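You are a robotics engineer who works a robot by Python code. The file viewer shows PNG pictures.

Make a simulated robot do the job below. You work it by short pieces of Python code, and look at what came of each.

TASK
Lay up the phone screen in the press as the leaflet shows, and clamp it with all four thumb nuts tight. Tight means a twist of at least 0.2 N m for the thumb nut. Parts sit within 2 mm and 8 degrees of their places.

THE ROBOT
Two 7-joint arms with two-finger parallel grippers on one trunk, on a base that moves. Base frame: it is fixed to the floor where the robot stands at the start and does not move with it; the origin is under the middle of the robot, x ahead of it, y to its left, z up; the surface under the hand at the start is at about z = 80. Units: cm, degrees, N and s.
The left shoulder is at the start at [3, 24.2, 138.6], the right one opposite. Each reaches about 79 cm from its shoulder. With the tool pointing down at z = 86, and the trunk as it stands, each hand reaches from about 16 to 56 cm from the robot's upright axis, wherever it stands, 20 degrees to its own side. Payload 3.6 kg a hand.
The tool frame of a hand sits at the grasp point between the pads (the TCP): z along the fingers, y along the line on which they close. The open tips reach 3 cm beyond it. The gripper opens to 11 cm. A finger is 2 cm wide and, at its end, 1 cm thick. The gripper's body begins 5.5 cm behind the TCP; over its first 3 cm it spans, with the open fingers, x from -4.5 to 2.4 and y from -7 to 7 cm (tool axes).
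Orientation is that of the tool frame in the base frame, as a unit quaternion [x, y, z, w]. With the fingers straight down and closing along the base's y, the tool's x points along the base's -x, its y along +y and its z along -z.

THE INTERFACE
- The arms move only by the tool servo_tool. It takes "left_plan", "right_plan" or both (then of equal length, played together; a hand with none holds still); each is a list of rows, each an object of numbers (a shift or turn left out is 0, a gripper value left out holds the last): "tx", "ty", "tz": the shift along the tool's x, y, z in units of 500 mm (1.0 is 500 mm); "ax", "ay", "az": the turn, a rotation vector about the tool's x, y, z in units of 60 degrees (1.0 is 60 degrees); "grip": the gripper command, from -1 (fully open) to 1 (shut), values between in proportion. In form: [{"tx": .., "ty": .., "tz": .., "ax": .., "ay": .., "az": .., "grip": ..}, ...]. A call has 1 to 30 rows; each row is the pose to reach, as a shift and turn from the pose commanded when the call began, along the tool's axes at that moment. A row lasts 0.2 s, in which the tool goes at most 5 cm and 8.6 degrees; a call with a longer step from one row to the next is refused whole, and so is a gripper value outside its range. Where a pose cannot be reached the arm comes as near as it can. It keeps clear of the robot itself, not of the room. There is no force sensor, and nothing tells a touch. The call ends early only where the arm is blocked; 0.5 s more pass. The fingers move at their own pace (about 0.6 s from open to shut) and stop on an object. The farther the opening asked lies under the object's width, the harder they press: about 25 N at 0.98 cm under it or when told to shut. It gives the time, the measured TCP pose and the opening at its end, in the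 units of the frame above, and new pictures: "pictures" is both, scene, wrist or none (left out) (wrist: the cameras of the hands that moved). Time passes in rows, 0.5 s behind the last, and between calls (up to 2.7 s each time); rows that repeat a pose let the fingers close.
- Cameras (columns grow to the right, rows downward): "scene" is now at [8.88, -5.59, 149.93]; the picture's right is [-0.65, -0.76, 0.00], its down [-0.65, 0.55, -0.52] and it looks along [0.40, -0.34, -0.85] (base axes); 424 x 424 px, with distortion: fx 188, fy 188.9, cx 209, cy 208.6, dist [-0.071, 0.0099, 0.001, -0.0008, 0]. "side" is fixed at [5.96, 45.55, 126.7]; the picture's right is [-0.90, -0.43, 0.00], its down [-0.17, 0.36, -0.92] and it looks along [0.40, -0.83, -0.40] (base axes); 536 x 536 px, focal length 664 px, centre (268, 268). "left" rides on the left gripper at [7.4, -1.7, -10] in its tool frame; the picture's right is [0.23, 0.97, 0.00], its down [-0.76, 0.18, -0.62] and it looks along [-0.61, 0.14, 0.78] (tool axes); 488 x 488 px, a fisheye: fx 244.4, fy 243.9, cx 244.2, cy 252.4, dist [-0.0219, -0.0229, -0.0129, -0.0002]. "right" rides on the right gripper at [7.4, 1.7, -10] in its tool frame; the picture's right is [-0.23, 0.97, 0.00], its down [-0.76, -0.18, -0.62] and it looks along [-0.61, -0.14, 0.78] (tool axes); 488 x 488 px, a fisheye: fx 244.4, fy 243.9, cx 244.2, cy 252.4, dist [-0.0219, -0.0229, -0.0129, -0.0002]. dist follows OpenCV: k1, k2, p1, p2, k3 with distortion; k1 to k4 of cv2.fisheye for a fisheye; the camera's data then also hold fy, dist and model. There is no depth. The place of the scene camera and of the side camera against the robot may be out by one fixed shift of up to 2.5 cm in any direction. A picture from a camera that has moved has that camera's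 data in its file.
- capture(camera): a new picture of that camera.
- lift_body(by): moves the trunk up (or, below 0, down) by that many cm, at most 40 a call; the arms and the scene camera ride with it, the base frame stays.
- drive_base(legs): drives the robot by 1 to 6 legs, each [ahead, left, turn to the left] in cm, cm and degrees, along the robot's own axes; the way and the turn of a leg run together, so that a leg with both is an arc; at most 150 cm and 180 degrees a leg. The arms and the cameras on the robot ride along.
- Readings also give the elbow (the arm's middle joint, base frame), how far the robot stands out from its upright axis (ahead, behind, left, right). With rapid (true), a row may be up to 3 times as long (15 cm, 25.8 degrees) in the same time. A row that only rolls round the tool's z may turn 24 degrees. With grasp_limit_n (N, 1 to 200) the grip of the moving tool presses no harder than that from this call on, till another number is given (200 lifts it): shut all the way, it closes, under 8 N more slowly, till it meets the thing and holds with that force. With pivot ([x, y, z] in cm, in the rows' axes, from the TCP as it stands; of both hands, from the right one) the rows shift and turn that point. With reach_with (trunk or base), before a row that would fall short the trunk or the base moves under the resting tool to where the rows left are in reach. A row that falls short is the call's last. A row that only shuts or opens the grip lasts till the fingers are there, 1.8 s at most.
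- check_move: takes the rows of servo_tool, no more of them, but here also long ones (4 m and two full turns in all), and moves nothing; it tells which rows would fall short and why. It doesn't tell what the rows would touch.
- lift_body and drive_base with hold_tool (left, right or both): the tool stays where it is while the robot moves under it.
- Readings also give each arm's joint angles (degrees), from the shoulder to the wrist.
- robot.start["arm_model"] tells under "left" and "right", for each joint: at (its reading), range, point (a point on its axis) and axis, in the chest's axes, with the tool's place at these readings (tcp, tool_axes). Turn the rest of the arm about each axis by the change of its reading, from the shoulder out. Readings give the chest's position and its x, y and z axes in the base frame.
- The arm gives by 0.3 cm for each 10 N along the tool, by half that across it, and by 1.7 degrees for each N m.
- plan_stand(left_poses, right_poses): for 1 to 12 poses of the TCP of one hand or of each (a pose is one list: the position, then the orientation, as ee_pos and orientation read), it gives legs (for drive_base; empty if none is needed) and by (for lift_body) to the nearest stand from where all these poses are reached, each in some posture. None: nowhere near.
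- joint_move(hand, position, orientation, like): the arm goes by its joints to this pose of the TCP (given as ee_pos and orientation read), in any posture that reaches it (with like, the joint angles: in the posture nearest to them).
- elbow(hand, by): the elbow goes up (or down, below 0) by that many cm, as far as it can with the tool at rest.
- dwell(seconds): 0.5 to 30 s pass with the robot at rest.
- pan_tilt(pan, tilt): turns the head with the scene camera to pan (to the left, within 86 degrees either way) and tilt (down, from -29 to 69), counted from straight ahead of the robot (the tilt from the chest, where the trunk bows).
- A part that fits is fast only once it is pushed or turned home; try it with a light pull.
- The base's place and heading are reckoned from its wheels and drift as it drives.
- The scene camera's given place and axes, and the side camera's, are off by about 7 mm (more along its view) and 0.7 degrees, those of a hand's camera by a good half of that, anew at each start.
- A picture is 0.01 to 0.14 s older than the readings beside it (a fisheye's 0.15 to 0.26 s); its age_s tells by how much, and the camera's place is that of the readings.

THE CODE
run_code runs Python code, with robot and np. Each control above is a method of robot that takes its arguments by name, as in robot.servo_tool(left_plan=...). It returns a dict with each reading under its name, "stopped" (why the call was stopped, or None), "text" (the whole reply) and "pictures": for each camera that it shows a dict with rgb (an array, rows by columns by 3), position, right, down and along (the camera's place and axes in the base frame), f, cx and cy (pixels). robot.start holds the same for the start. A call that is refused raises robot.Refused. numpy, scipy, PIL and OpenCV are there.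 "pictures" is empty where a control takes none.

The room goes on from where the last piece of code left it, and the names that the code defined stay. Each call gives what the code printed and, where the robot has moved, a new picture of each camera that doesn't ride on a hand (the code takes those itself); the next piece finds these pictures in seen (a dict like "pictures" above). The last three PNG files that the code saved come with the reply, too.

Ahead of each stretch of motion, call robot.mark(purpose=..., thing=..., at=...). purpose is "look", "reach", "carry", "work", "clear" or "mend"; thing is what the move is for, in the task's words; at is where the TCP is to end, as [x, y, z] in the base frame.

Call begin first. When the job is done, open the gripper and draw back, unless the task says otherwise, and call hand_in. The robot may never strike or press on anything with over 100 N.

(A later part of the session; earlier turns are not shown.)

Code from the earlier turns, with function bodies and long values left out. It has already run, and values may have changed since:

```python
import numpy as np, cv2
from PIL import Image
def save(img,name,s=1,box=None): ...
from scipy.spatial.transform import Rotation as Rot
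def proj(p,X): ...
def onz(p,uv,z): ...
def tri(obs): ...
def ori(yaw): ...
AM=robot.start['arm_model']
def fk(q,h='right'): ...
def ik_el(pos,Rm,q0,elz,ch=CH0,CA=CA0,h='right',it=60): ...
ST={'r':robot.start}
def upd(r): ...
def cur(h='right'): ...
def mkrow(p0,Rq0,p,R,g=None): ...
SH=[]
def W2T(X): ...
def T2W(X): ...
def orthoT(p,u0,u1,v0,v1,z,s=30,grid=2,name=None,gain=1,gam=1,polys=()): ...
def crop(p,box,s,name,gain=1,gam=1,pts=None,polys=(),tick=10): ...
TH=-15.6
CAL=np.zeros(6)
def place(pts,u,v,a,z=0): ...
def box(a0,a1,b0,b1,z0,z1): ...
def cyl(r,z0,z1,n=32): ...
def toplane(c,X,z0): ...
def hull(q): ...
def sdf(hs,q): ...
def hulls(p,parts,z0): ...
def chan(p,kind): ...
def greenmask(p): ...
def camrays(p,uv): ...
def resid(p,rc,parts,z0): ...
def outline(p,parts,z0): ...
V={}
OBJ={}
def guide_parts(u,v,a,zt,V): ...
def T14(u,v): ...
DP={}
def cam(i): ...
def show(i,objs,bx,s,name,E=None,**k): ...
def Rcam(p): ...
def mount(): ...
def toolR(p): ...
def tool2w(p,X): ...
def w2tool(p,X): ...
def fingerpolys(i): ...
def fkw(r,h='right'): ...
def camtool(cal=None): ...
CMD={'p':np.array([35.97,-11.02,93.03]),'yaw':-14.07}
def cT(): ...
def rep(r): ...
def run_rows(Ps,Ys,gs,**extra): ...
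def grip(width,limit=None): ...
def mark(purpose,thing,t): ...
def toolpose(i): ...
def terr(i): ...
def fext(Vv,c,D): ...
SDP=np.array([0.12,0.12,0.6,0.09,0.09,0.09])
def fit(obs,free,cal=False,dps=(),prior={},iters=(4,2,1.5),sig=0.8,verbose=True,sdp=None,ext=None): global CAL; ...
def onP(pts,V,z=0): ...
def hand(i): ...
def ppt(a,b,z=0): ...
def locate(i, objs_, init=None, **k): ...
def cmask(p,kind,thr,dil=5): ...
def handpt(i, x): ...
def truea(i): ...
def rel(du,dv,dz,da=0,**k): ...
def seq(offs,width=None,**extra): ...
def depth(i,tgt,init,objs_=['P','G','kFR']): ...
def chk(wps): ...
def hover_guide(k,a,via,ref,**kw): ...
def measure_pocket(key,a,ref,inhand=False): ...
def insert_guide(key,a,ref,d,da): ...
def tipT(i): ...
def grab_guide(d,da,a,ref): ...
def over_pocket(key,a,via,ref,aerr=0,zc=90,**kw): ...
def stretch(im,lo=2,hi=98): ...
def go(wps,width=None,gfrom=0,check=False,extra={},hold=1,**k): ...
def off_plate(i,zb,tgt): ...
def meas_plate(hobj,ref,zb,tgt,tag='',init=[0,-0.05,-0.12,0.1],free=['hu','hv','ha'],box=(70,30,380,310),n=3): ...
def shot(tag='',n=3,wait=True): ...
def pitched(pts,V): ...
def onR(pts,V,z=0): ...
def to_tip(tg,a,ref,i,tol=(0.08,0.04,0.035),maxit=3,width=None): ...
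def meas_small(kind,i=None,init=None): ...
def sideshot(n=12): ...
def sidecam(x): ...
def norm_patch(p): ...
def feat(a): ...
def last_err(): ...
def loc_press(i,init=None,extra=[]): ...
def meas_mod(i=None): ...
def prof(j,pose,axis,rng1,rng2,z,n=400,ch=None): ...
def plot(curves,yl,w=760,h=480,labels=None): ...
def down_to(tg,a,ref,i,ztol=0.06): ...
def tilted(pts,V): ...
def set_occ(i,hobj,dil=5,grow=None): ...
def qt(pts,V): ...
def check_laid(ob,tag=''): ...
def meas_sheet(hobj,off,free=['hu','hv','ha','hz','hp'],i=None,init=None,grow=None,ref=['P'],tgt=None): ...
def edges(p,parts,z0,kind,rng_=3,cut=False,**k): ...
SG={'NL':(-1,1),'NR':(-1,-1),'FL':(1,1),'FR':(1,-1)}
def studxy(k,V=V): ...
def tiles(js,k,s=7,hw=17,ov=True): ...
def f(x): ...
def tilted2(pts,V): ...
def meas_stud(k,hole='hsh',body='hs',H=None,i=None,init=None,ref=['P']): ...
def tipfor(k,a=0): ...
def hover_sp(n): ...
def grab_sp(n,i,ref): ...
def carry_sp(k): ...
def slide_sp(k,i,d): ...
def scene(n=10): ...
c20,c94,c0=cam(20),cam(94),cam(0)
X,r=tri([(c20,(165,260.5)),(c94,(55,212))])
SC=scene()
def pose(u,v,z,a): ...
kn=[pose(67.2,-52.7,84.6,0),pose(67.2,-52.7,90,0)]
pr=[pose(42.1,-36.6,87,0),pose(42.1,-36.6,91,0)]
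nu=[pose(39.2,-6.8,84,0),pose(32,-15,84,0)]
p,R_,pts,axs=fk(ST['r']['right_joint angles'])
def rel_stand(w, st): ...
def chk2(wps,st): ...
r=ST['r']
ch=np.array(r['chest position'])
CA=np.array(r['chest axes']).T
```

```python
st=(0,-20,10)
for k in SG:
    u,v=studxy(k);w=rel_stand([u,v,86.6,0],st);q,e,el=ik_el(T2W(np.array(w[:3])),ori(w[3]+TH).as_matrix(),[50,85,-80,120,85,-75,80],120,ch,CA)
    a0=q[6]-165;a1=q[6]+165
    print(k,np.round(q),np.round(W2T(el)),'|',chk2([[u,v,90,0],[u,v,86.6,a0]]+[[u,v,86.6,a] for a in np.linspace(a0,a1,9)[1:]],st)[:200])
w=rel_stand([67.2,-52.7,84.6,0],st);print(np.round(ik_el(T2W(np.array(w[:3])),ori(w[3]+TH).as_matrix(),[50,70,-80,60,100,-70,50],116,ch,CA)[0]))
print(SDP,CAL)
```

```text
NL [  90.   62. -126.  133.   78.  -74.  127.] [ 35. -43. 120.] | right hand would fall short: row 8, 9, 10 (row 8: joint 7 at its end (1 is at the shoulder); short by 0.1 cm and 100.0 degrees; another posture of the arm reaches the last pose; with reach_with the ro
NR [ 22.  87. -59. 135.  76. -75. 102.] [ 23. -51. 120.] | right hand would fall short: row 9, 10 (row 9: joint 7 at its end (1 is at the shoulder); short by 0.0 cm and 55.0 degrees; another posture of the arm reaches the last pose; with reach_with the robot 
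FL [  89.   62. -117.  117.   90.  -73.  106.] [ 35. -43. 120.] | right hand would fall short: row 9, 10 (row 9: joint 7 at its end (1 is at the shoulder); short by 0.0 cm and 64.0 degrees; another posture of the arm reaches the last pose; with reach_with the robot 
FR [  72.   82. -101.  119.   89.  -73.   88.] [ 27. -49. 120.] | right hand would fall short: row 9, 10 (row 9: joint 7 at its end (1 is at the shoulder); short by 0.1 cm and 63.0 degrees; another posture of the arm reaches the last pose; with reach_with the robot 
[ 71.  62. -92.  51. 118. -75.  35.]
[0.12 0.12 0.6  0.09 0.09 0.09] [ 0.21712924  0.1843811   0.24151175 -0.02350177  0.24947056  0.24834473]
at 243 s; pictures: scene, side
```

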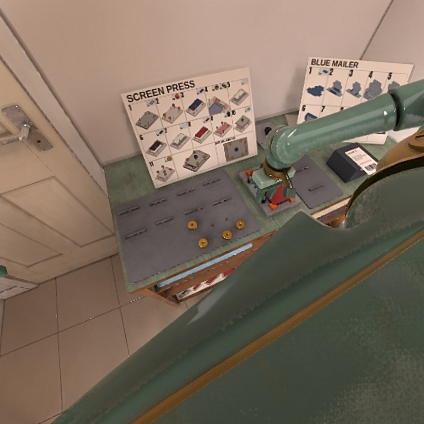

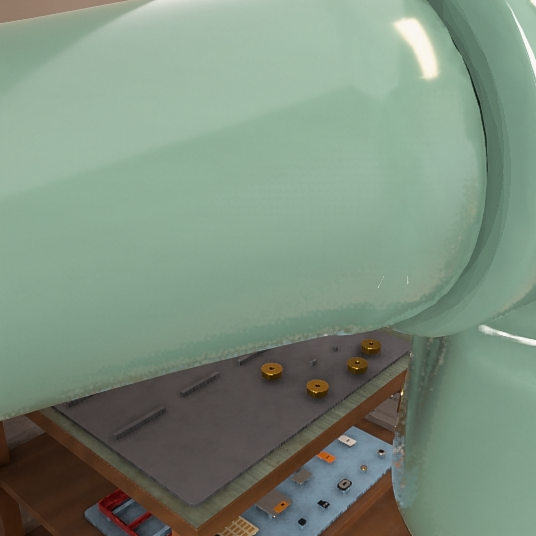

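```python
def yrow(p0,y0,p,y,g=None):
    d=ori(y0).inv().apply(np.array(p)-p0)/50
    row=dict(tx=float(d[0]),ty=float(d[1]),tz=float(d[2]),ax=0.,ay=0.,az=float(-(y-y0)/60))
    if g is not None: row['grip']=float(g)
    return row
print(yrow(CMD['p'],CMD['yaw'],CMD['p']+[1,2,3],CMD['yaw']+30),mkrow(CMD['p'],ori(CMD['yaw']),CMD['p']+[1,2,3],ori(CMD['yaw']+30)))
def chk2(wps,st=(0,0,0)):
    rows=[yrow(CMD['p'],CMD['yaw'],T2W(np.array(w[:3],float)),w[3]+TH) for w in [rel_stand(x,st) for x in wps]]
    return robot.check_move(right_plan=rows)['text']
for k,q7 in (('NL',127),('NR',102),('FL',106),('FR',88)):
    u,v=studxy(k);a0=q7-155;a1=q7+155
    print(k,chk2([[u,v,90,0],[u,v,86.6,a0]]+[[u,v,86.6,a] for a in np.linspace(a0,a1,9)[1:]],st)[:200])
```

```text
{'tx': -0.008276457443286929, 'ty': 0.043948836755817094, 'tz': -0.06, 'ax': 0.0, 'ay': 0.0, 'az': -0.5} {'tx': -0.008276457443286929, 'ty': 0.043948836755817094, 'tz': -0.06, 'ax': 0.0, 'ay': 0.0, 'az': -0.5000000000000001}
NL every row is in reach
NR every row is in reach
FL every row is in reach
FR every row is in reach
at 243 s; pictures: scene, side
```

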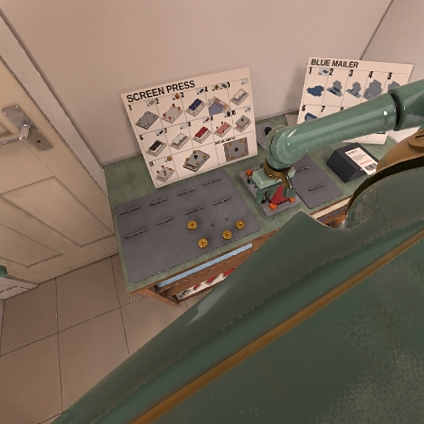

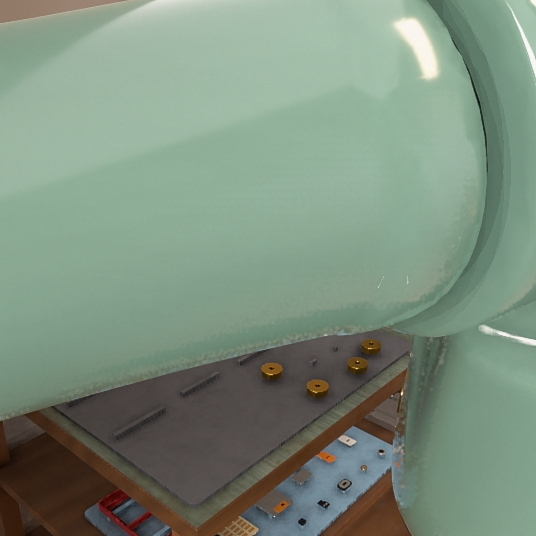

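```python
mark('clear','spacer',[40,-30,92])
c=cT();go([[c[0],c[1],89.5,c[3]],[40,-30,92,-10]],width=5.0,gfrom=0.5,hold=0,yspan=(0.45,1))
B0=np.array(ST['r']['robot x, y, heading'],float);E0=cur();print(B0)
mark('reach','top plate',[44.6,-42.6,92])
r=upd(robot.drive_base(legs=[[-7.0,-18.7,10.0]]));print(r['text'])
B1=np.array(r['robot x, y, heading'],float)
```

```text
t 244.7 cmdT [ 40. -30.  92. -10.] meas-cmd [ 0.14 -0.16 -0.07] -0.05 tilt [-0.09  0.14] w 5.03 q [ 54  90 -75 128  96 -82  90] elz 122.12 chz 123.59 stop None
[ 0.02  0.25 -0.1 ]
time: 247.0
left_ee_pos: [33.23, 15.48, 101.14]
left_orientation: [-0.085, 0.996, 0.001, -0.001]
left_width: 10.99
left_joint angles: [86.8, 58.3, -84.7, 111.8, 119.5, -108.8, 88.3]
left_elbow: [10.25, 33.22, 120.67]
right_ee_pos: [31.47, -53.64, 91.88]
right_orientation: [0.137, 0.991, 0.001, -0.001]
right_width: 5.03
right_joint angles: [53.9, 89.7, -74.6, 127.7, 96.2, -82.0, 90.3]
right_elbow: [12.73, -72.32, 122.29]
trunk travel left (down, up): [-34.9, 41.4]
robot x, y, heading: [-5.28, -19.82, 9.9]
stands out: [49.4, 31.6, 55.9, 62.0]
chest position: [-1.57, -18.84, 123.53]
chest axes: [[0.9795, 0.1709, -0.1068], [-0.1719, 0.9851, 0.0006], [0.1053, 0.0178, 0.9943]]
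head pan, tilt: [-40.5, 58.4]
at 247 s; pictures: scene, side
```

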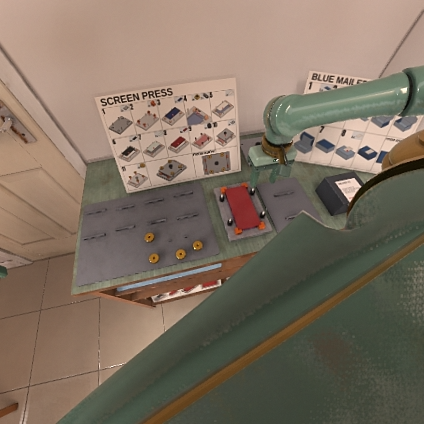

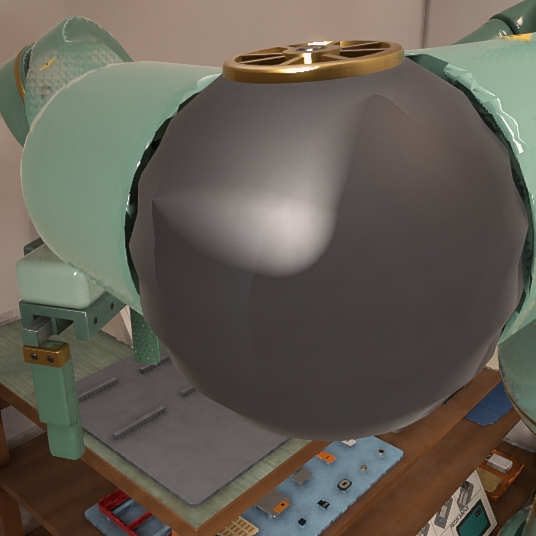

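```python
Rz=lambda a:Rot.from_euler('z',a,degrees=True)
dth=B1[2]-B0[2]
CMD['p']=Rz(dth).apply(CMD['p']-[B0[0],B0[1],0])+[B1[0],B1[1],0];CMD['yaw']+=dth
rep(ST['r'])
i=shot('after drive',n=6)
SDPW=[0.15,0.15,2,1,1,0.12]
p=SH[i];DP[i]=np.zeros(6)
show(i,['P','D','pNL','pNR','pFL','pFR'],(60,10,460,330),3,'a.png',gam=0.7)
```

```text
t 247.0 cmdT [ 44.94 -43.34  92.    -0.  ] meas-cmd [-0.2   0.14 -0.12] -0.14 tilt [-0.1   0.13] w 5.03 q [ 54  90 -75 128  96 -82  90] elz 122.29 chz 123.53 stop None
shot 190 after drive cam-cmd(tool) [  7.65   2.16 -10.03] rot [-0.1   0.08  0.1 ]
at 248 s; pictures: scene, side, a.png
```

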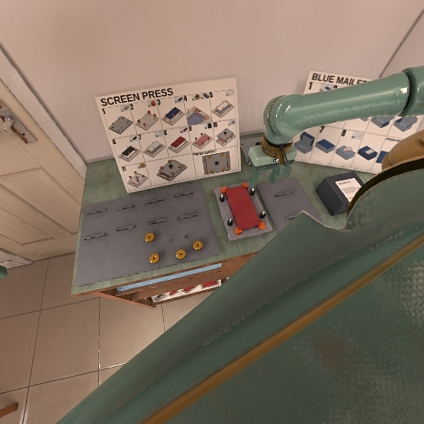

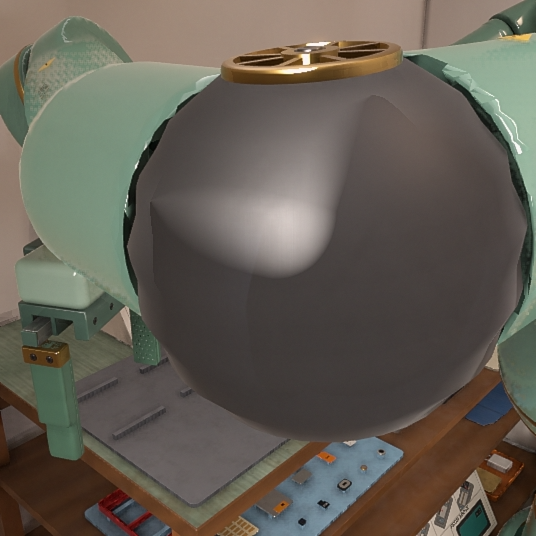

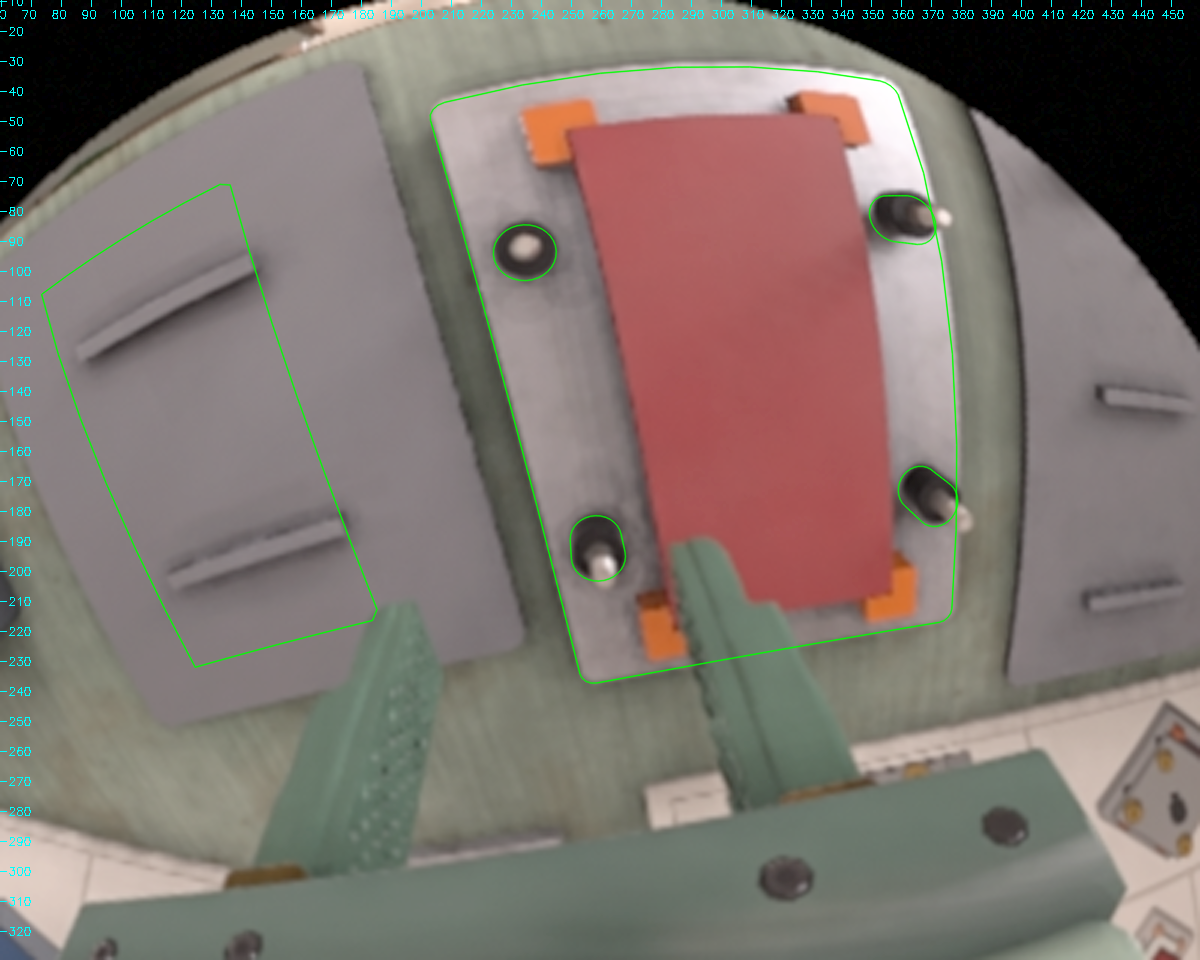

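```python
SP=['pNL','pNR','pFL','pFR']
fit([(i,'P')],[],dps=(i,),iters=(4,2,1.5),sdp=SDPW)
fit([(i,o) for o in SP],[a+k for k in SG for a in 'uv'],iters=(2,1.5))
for k in SG:print(k,np.round([V['u'+k],V['v'+k]]-studxy(k),2))
print(ST['r']['robot x, y, heading'],B1)
fit([(i,'qD')],['qu','qv','qa','qz'],iters=(3,2,1.5))
```

```text
dp 190 [-0.04 -0.   -0.03  0.09 -0.08 -0.12] true-cmd [-0.15  0.28 -0.15  0.06  0.07 -0.13]
res 190P:150/0.08
uNL=37.615(0.02) vNL=-31.235(0.02) uNR=37.610(0.01) vNR=-41.934(0.01) uFL=46.658(0.02) vFL=-31.331(0.02) uFR=46.600(0.02) vFR=-42.018(0.02)
res 190pNL:42/0.23 190pNR:42/0.10 190pFL:41/0.24 190pFR:37/0.18
NL [-0.06  0.01]
NR [ 0.02 -0.01]
FL [-0.02 -0.02]
FR [ 0.01 -0.03]
[-5.27, -19.8, 9.9] [ -5.28 -19.82   9.9 ]
qu=-0.008(0.01) qv=-0.011(0.01) qa=-0.003(0.10) qz=0.761(0.02)
res 190qD:204/0.11
at 248 s; pictures: none, as the robot has not moved
```

```python
CMD['p']=CMD['p']+T2W([-0.09,0.35,0])
SC2=scene();crop(SC2,(205,55,335,185),8,'a.png',gam=0.8)
st0=robot.start['pictures']['scene']
for nm,a,b,c in [('press TR',(248.2,66.5),(236.8,77.8),(235,105.8)),('mailer TL',(308.3,56.3),(310,70),(287.5,92.8))]:
    X,r=tri([(SC,a),(SC2,b),(st0,c)]);print(nm,np.round(W2T(X),1),r)
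X,r=tri([(SC,(256.8,154.3)),(st0,(244.5,174.3))]);print('press BR',np.round(W2T(X),1),r)
```

```text
press TR [ 74.  -44.7 107.7] [array([-0.1,  0.7]), array([-0.6, -0. ]), array([ 0.6, -0.5])]
mailer TL [ 72.9 -70.6 108.6] [array([0.1, 0. ]), array([-0.1,  0.1]), array([-0. , -0.1])]
press BR [ 58.4 -44.3  81.7] [array([0., 0.]), array([-0., -0.])]
at 248 s; pictures: a.png
```

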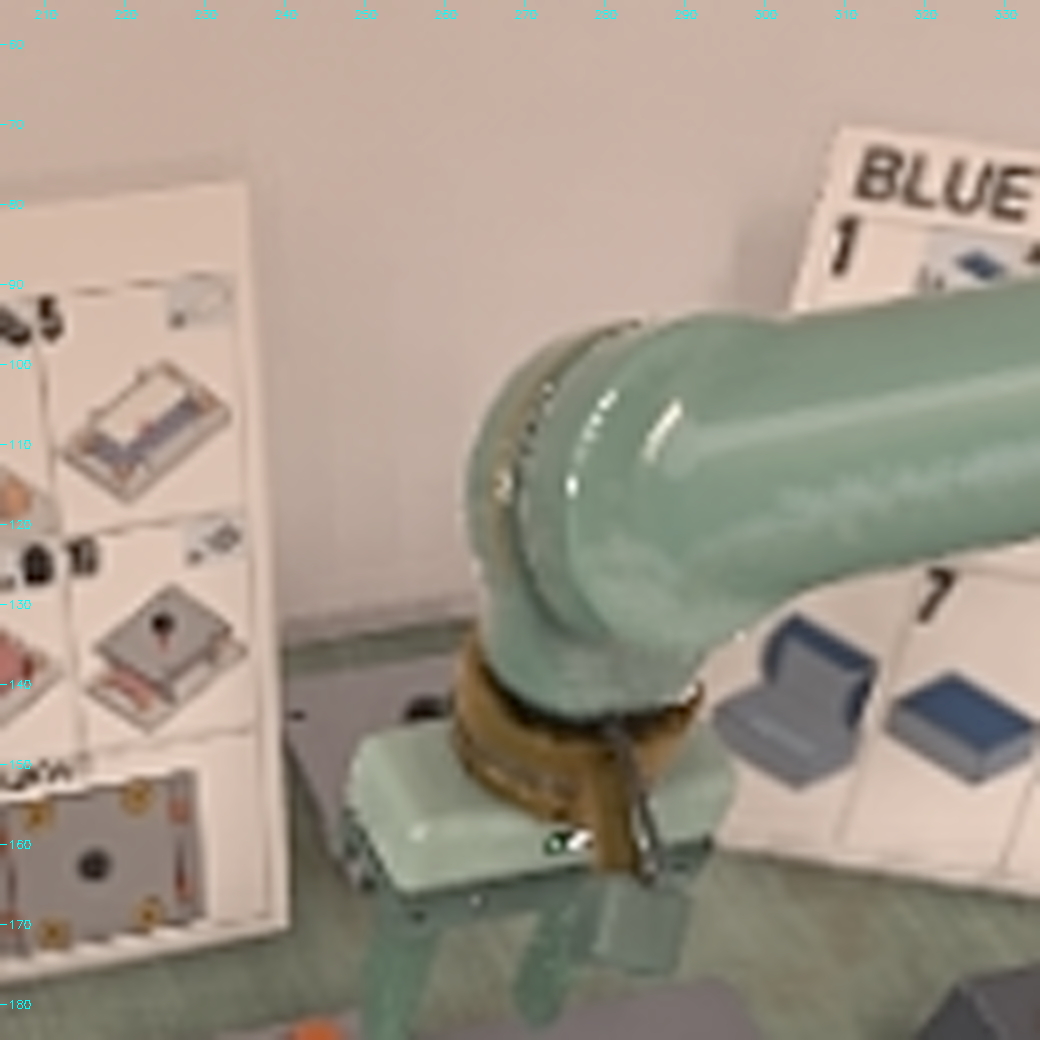

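```python
W=[[53,-52.6,92,-0.4],[66.6,-52.6,91.5,-0.4],[67.1,-52.6,88.8,-0.4]]
go(W,check=True,hold=0)
mark('reach','top plate',[67.2,-52.7,85])
go(W,hold=0,v=3.5)
i=shot('T hover',n=8);DP[i]=np.zeros(6)
save(SH[i],'a.png',2)
orthoT(cam(i),56,78,-63,-42,80.6,s=45,grid=1,gam=0.8,name='b.png');
```

```text
10 every row is in reach
t 250.2 cmdT [ 67.1 -52.6  88.8  -0.4] meas-cmd [-0.07 -0.18 -0.16] -0.21 tilt [-0.06  0.36] w 5.03 q [ 60  65 -65  58 109 -90  44] elz 115.43 chz 123.62 stop None
shot 191 T hover cam-cmd(tool) [ 7.57  1.68 -9.91] rot [-0.29  0.06  0.1 ]
at 251 s; pictures: scene, side, a.png, b.png
```

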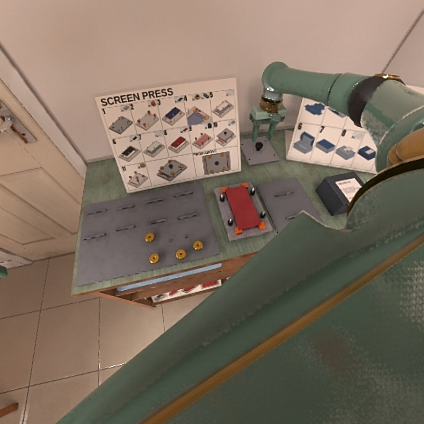

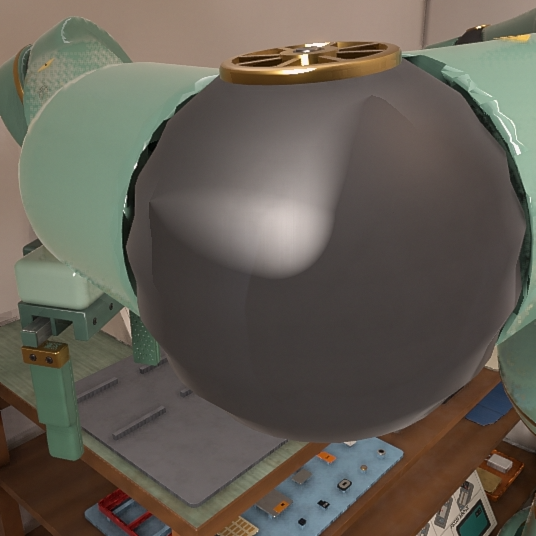

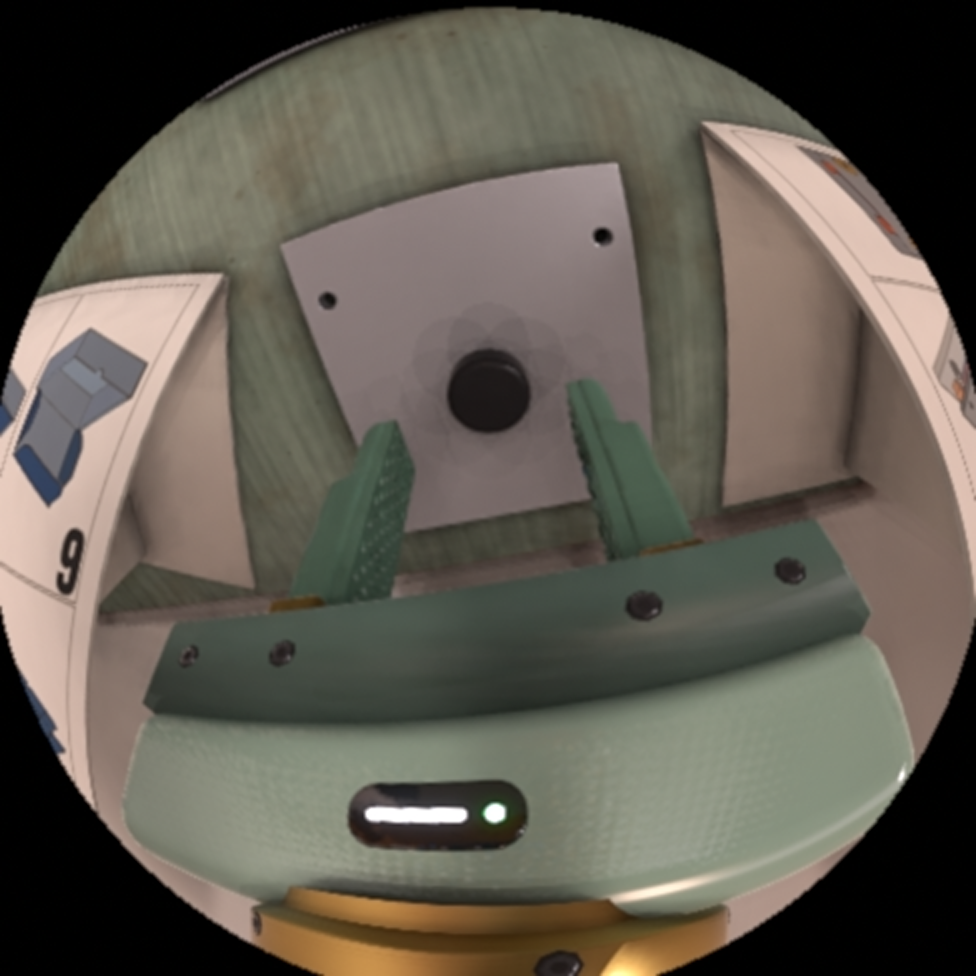

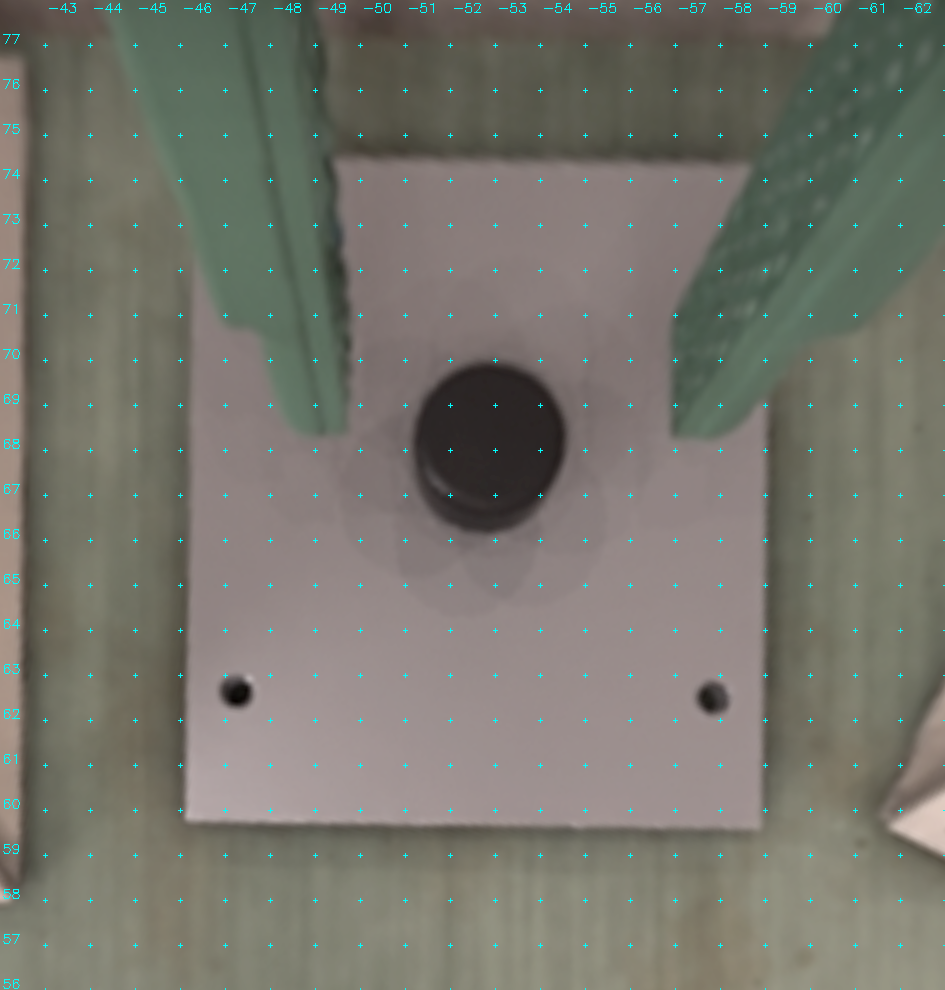

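```python
V.update(Tu=67.05,Tv=-52.55,Ta=-0.7,Tz=80.5,Tl=7.4,Tw=6.45,Thr=0.35,Kr=1.4,Kz=2.9,KH=1.0,Ks=0.6)
onT=lambda pts,V:place(pts,V['Tu'],V['Tv'],V['Ta'],V['Tz'])
OBJ['T']=(lambda V:[onT(box(-V['Tl'],V['Tl'],-V['Tw'],V['Tw'],0,0),V)],80.5,'bright',{'step':3,'thr':0.008,'cut':True})
for k,(a,b) in SG.items():
    OBJ['Th'+k]=(lambda V,a=a,b=b:[onT(place(cyl(V['Thr'],0,0),a*V['su'],b*V['sv'],0),V)],80.5,'dark',{'step':1,'thr':0.008})
OBJ['K']=(lambda V:[onT(cyl(V['Kr'],V['Kz']-V['KH'],V['Kz']),V)],83,'dark',{'step':2,'thr':0.008})
fit([(i,o) for o in ('T','ThNL','ThNR')],['Tu','Tv','Ta','Tz','Tl','Tw','Thr'],iters=(4,2,1.5))
fit([(i,'K')],['Kr','Kz','KH'],iters=(5,3,1.5))
a=show(i,['T','K','ThNL','ThNR'],(120,60,350,290),4,None,gam=0.6)
b=show(94,['T','K','ThNL','ThFL','ThFR'],(0,190,70,305),8,None,gam=0.6)
Image.fromarray(np.hstack([a,b])).save('a.png')
SC3=scene();crop(SC3,(235,110,290,175),14,'b.png',gam=0.7)
print(tipT(i))
```

```text
Tu=67.085(0.01) Tv=-52.613(0.01) Ta=-0.772(0.08) Tz=80.518(0.04) Tl=7.418(0.02) Tw=6.429(0.02) Thr=0.348(0.01)
res 191T:176/0.09 191ThNL:28/0.07 191ThNR:27/0.16
Kr=1.452(0.02) Kz=2.637(0.05) KH=1.074(0.11)
res 191K:66/0.09
[ 66.92393813 -52.69827221  85.43292351]
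at 251 s; pictures: a.png, b.png
```

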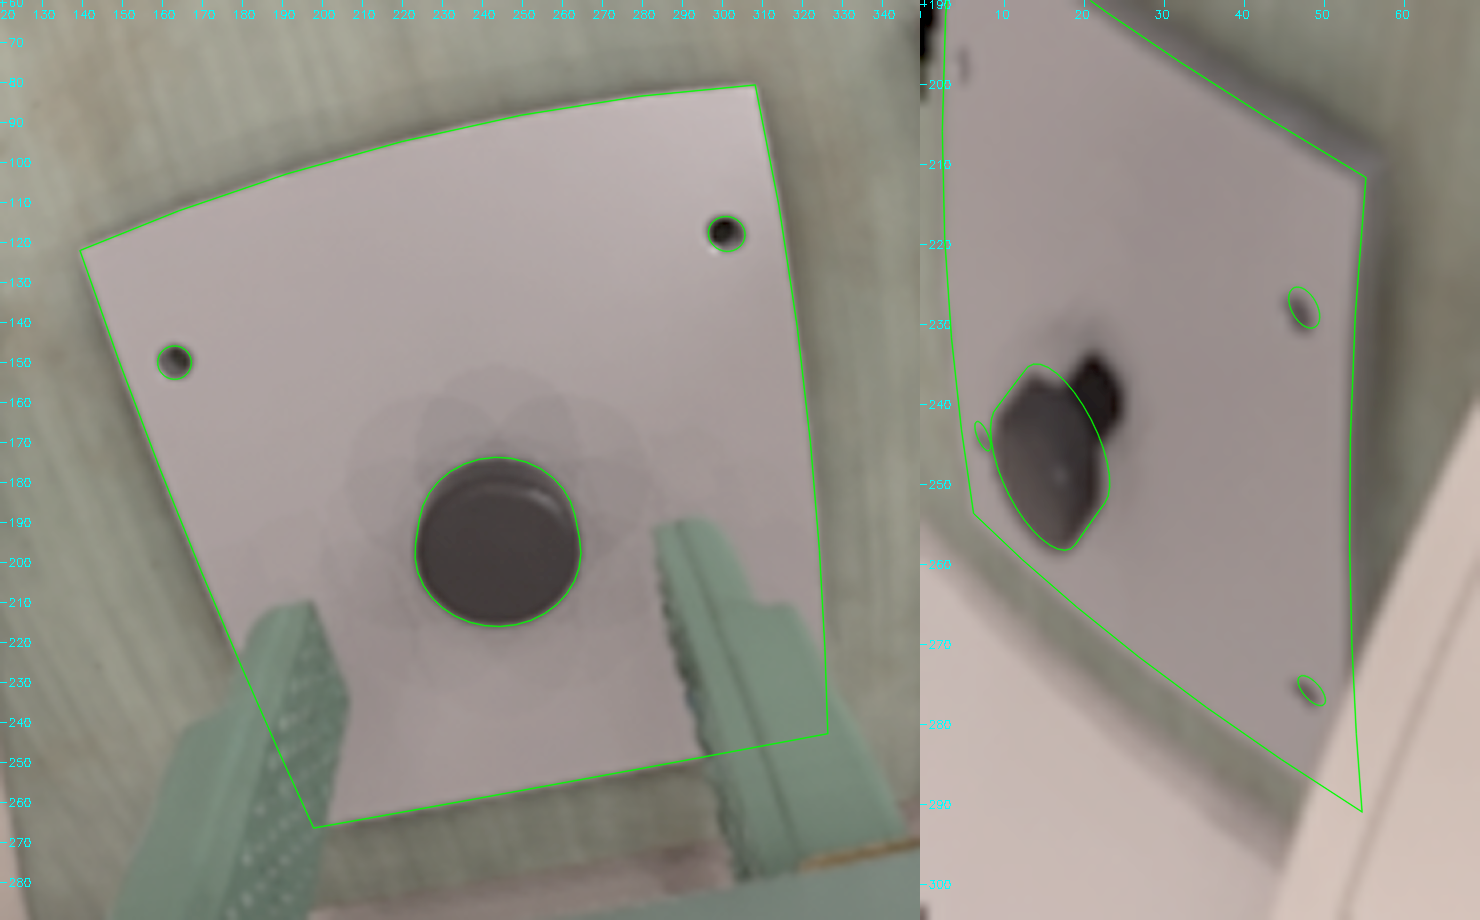

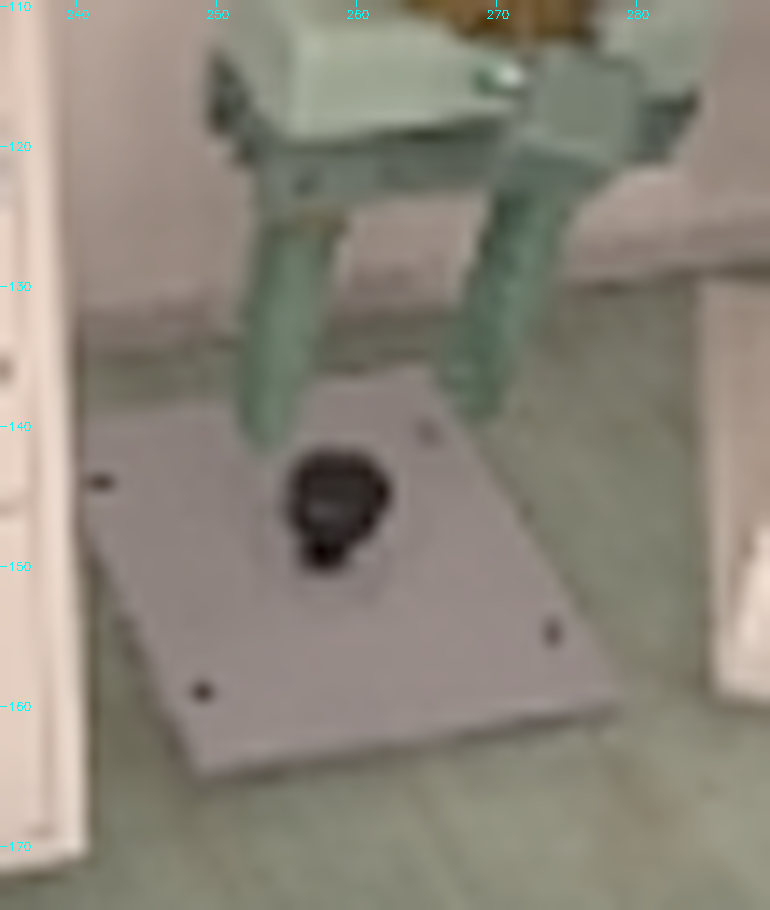

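```python
d=np.array([V['Tu'],V['Tv'],81.3])-tipT(i);print(d,truea(i))
rel(d[0]-0.05,d[1]-0.04,d[2],V['Ta']-truea(i),hold=0,v=1.8)
i=shot('T down',n=6);locate(i,['T','ThNL','ThNR'],init=last_err());print(np.round(tipT(i),2),truea(i))
fit([(i,'K'),(191,'K')],['Kr','Kz','KH'],iters=(3,1.5))
show(i,['T','K','ThNL','ThNR'],(80,40,380,320),3.5,'a.png',gam=0.6);
```

```text
[ 0.16077764  0.08495439 -4.13292351] -0.5045362078018005
t 251.9 cmdT [ 67.21 -52.56  84.67  -0.67] meas-cmd [-0.11 -0.08 -0.17] 0.06 tilt [0.03 0.23] w 5.03 q [ 59  61 -69  51 108 -83  38] elz 113.7 chz 123.49 stop None
shot 192 T down cam-cmd(tool) [ 7.5   1.68 -9.88] rot [-0.3   0.09 -0.1 ]
dp 192 [ 0.05  0.    0.08 -0.02  0.1  -0.05] true-cmd [-0.15  0.03 -0.24  0.35  0.1   0.18]
res 192T:171/0.10 192ThNL:36/0.26 192ThNR:34/0.20
[ 67.06 -52.53  81.22] -0.4865456358842071
Kr=1.449(0.01) Kz=2.657(0.02) KH=1.105(0.05)
res 192K:87/0.16 191K:66/0.10
at 252 s; pictures: scene, side, a.png
```

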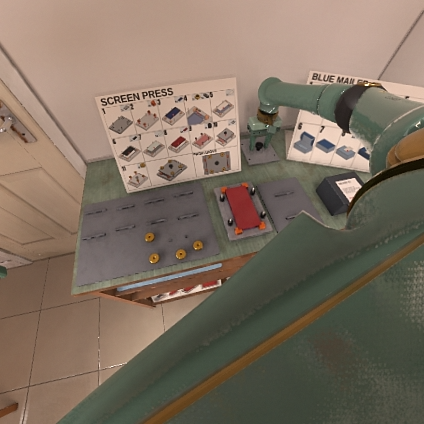

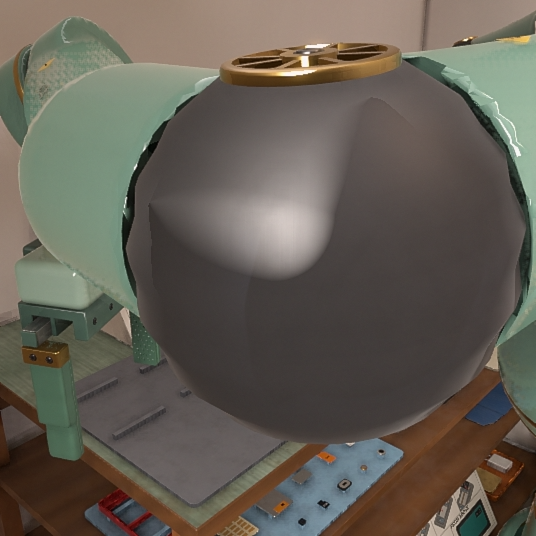

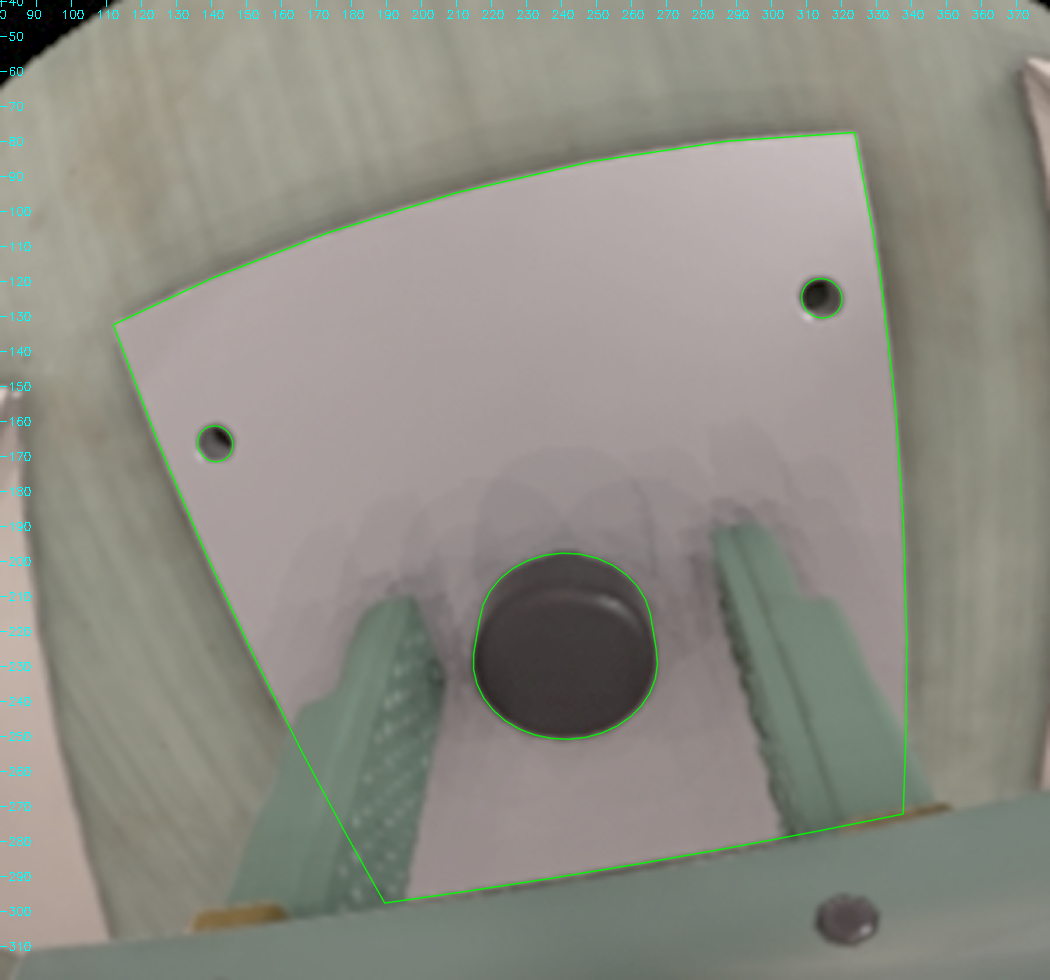

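```python
grip(0,200)
onH=lambda pts,V:place(tilted(pts,V),V['hu'],V['hv'],V['ha'],V['hz'])
OBJ['hT']=(lambda V:[onH(box(-V['Tl'],V['Tl'],-V['Tw'],V['Tw'],0,0),V)],-3.9,'bright',{'step':3,'thr':0.008,'cut':True})
for k,(a,b) in SG.items():
    OBJ['hT'+k]=(lambda V,a=a,b=b:[onH(place(cyl(V['Thr'],0,0),a*V['su'],b*V['sv'],0),V)],-3.9,'dark',{'step':1,'thr':0.008})
OBJ['hK']=(lambda V:[onH(cyl(V['Kr'],V['Kz']-V['KH'],V['Kz'])@np.array([[1,0,0],[0,1,0],[-np.tan(np.radians(V['hp'])),-np.tan(np.radians(V['hr'])),1]]),V)],-1.5,'dark',{'step':2,'thr':0.008})
V.update(hu=0.02,hv=0,ha=-0.3,hz=-3.91,hp=0.1,hr=-0.35)
HT=['hT','hTNL','hTNR','hK'];HF=['hu','hv','ha','hz','hp','hr']
i=shot('T gripped',n=5);fit([(hand(i),o) for o in HT],HF,iters=(3,2,1.5))
mark('carry','top plate',[42.2,-36.6,87.2])
rel(0,0,2.5,0,hold=0,v=1.5)
i=shot('T lifted',n=5);fit([(hand(i),o) for o in HT],HF,iters=(3,2,1.5))
show(hand(i),HT,(80,40,380,320),3.5,'a.png',gam=0.6);
```

```text
t 253.1 cmdT [ 67.21 -52.56  84.67  -0.67] meas-cmd [-0.15 -0.19 -0.19] 0.06 tilt [-0.08  0.24] w 2.9 q [ 59  61 -69  52 108 -83  38] elz 113.7 chz 123.49 stop None
shot 193 T gripped cam-cmd(tool) [ 7.47  1.66 -9.78] rot [-0.25  0.18 -0.06]
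hu=0.089(0.00) hv=0.012(0.01) ha=-0.299(0.06) hz=-3.953(0.01) hp=0.260(0.19) hr=-0.309(0.15)
res 194hT:194/0.09 194hTNL:36/0.25 194hTNR:34/0.24 194hK:58/0.14
t 254.5 cmdT [ 67.21 -52.56  87.17  -0.67] meas-cmd [-0.01 -0.04 -0.21] 0.06 tilt [-0.08  0.24] w 2.9 q [ 61  63 -68  56 109 -87  42] elz 114.66 chz 123.48 stop None
shot 195 T lifted cam-cmd(tool) [ 7.46  1.62 -9.78] rot [-0.3   0.24 -0.07]
hu=0.087(0.01) hv=0.014(0.01) ha=-0.310(0.06) hz=-3.952(0.01) hp=0.255(0.19) hr=-0.326(0.15)
res 196hT:194/0.10 196hTNL:36/0.42 196hTNR:34/0.30 196hK:57/0.14
at 255 s; pictures: scene, side, a.png
```

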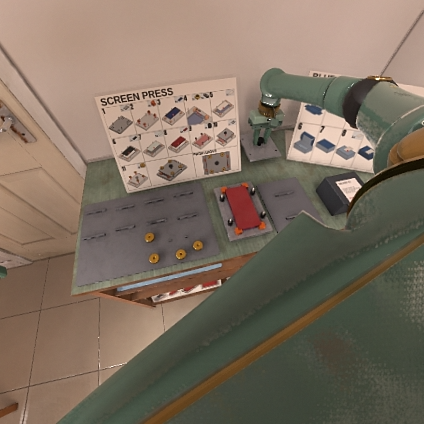

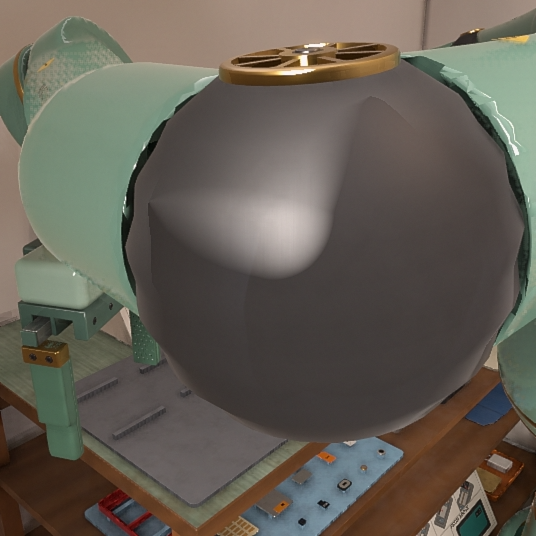

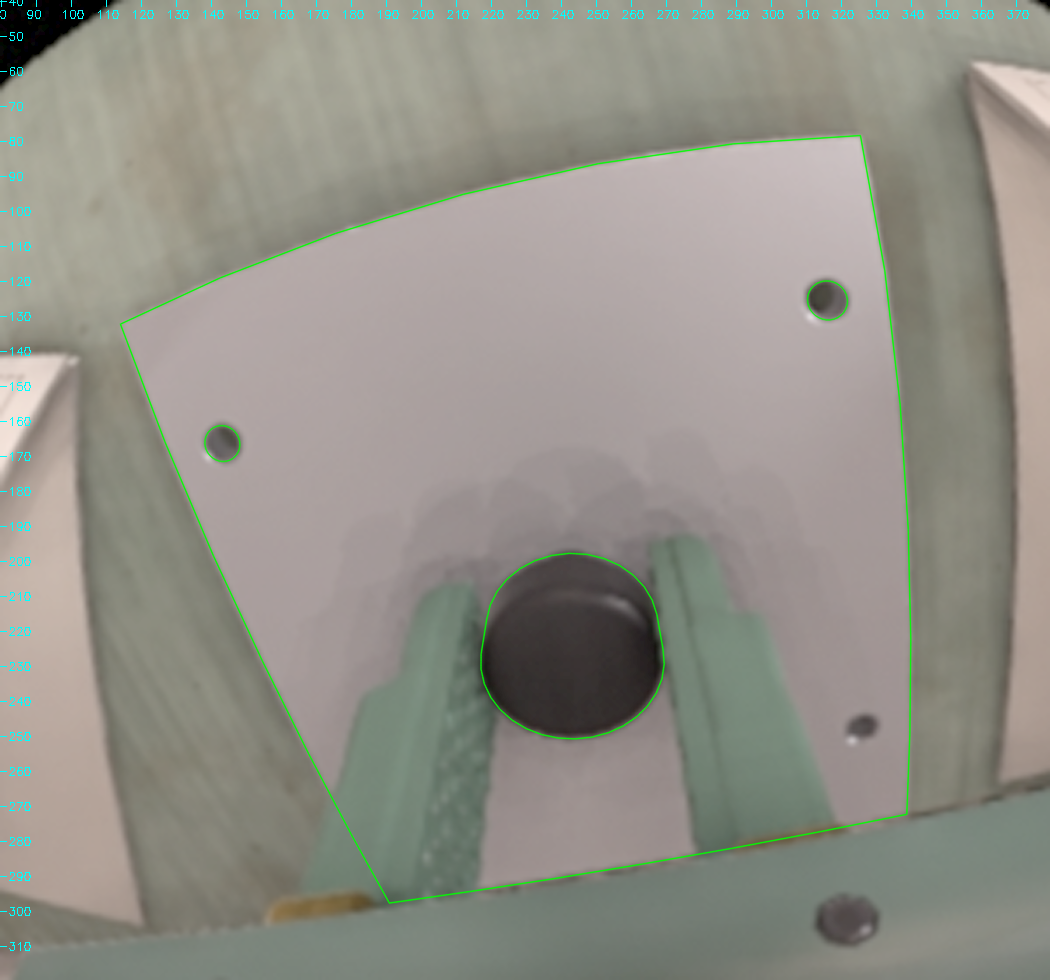

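```python
c=cT()
W=[[c[0]-1.5,c[1],90.6,c[3]],[47.5,-52.5,90.9,-0.4],[42.11,-36.55,90.9,-0.14],[42.11,-36.55,89.35,-0.14]]
go(W,check=True,hold=0)
go(W,hold=0,v=3.2)
TT=[*onP([[V['so'],V['sp'],0]],V)[0][:2],83.2,V['Pa']+V['sa']]
def meas_plate(init=None,i=None):
    e=last_err() if init is None else init
    if i is None:i=shot('plate',n=6)
    h=hand(i);fit([(h,o) for o in ['hT','hK']],HF,iters=(2,1.5),prior={'hp':0.3,'hr':0.3});set_occ(i,'hT',grow={'Tl':V['Tl']+0.05,'Tw':V['Tw']+0.05})
    locate(i,['P','n3'],init=e)
    b=handpt(i,[V['hu'],V['hv'],V['hz']]);d=np.array(TT[:2])-b[:2];da=TT[3]-truea(i)-V['ha']
    print('d',np.round(d,3),'da',round(da,2),'plate top z',round(b[2],2))
    show(i,['P','n3'],(60,20,460,320),3,'a.png',gam=0.7)
    ims=[]
    for k in ('NR','NL','FL'):
        x,y=np.round(proj(cam(h),T2W(OBJ['hT'+k][0](V)[0].mean(0)))).astype(int);bx=(x-12,y-12,x+12,y+12)
        pl=[proj(cam(i),T2W(place(cyl(0.2,V['sT'],V['sT'])[:32],*studxy(k),0)))]
        ims.append(np.vstack([crop(SH[i],bx,16,None,gam=0.7,tick=0),crop(SH[i],bx,16,None,gam=0.7,tick=0,polys=pl)]))
    Image.fromarray(np.hstack(ims)).save('b.png');return i,d,da
i,d,da=meas_plate([-0.07,-0.08,-0.2,0])
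```

```text
13 every row is in reach
t 258.3 cmdT [ 42.11 -36.55  89.35  -0.14] meas-cmd [-0.15 -0.09 -0.01] -0.0 tilt [-0.11  0.02] w 2.9 q [ 51  78 -75 131  90 -89 107] elz 117.43 chz 123.47 stop None
shot 197 plate cam-cmd(tool) [  7.66   1.58 -10.01] rot [-0.12  0.11 -0.06]
hu=0.097(0.01) hv=0.010(0.01) ha=-0.346(0.07) hz=-3.959(0.01) hp=0.261(0.16) hr=-0.343(0.14)
res 198hT:195/0.09 198hK:57/0.16
dp 197 [-0.01 -0.04 -0.17  0.13  0.02 -0.04] true-cmd [-0.14 -0.16 -0.09  0.13  0.07 -0.11]
res 197P:52/0.05 197n3:14/0.08
d [0.069 0.078] da 0.14 plate top z 85.3
at 259 s; pictures: scene, side, a.png, b.png
```

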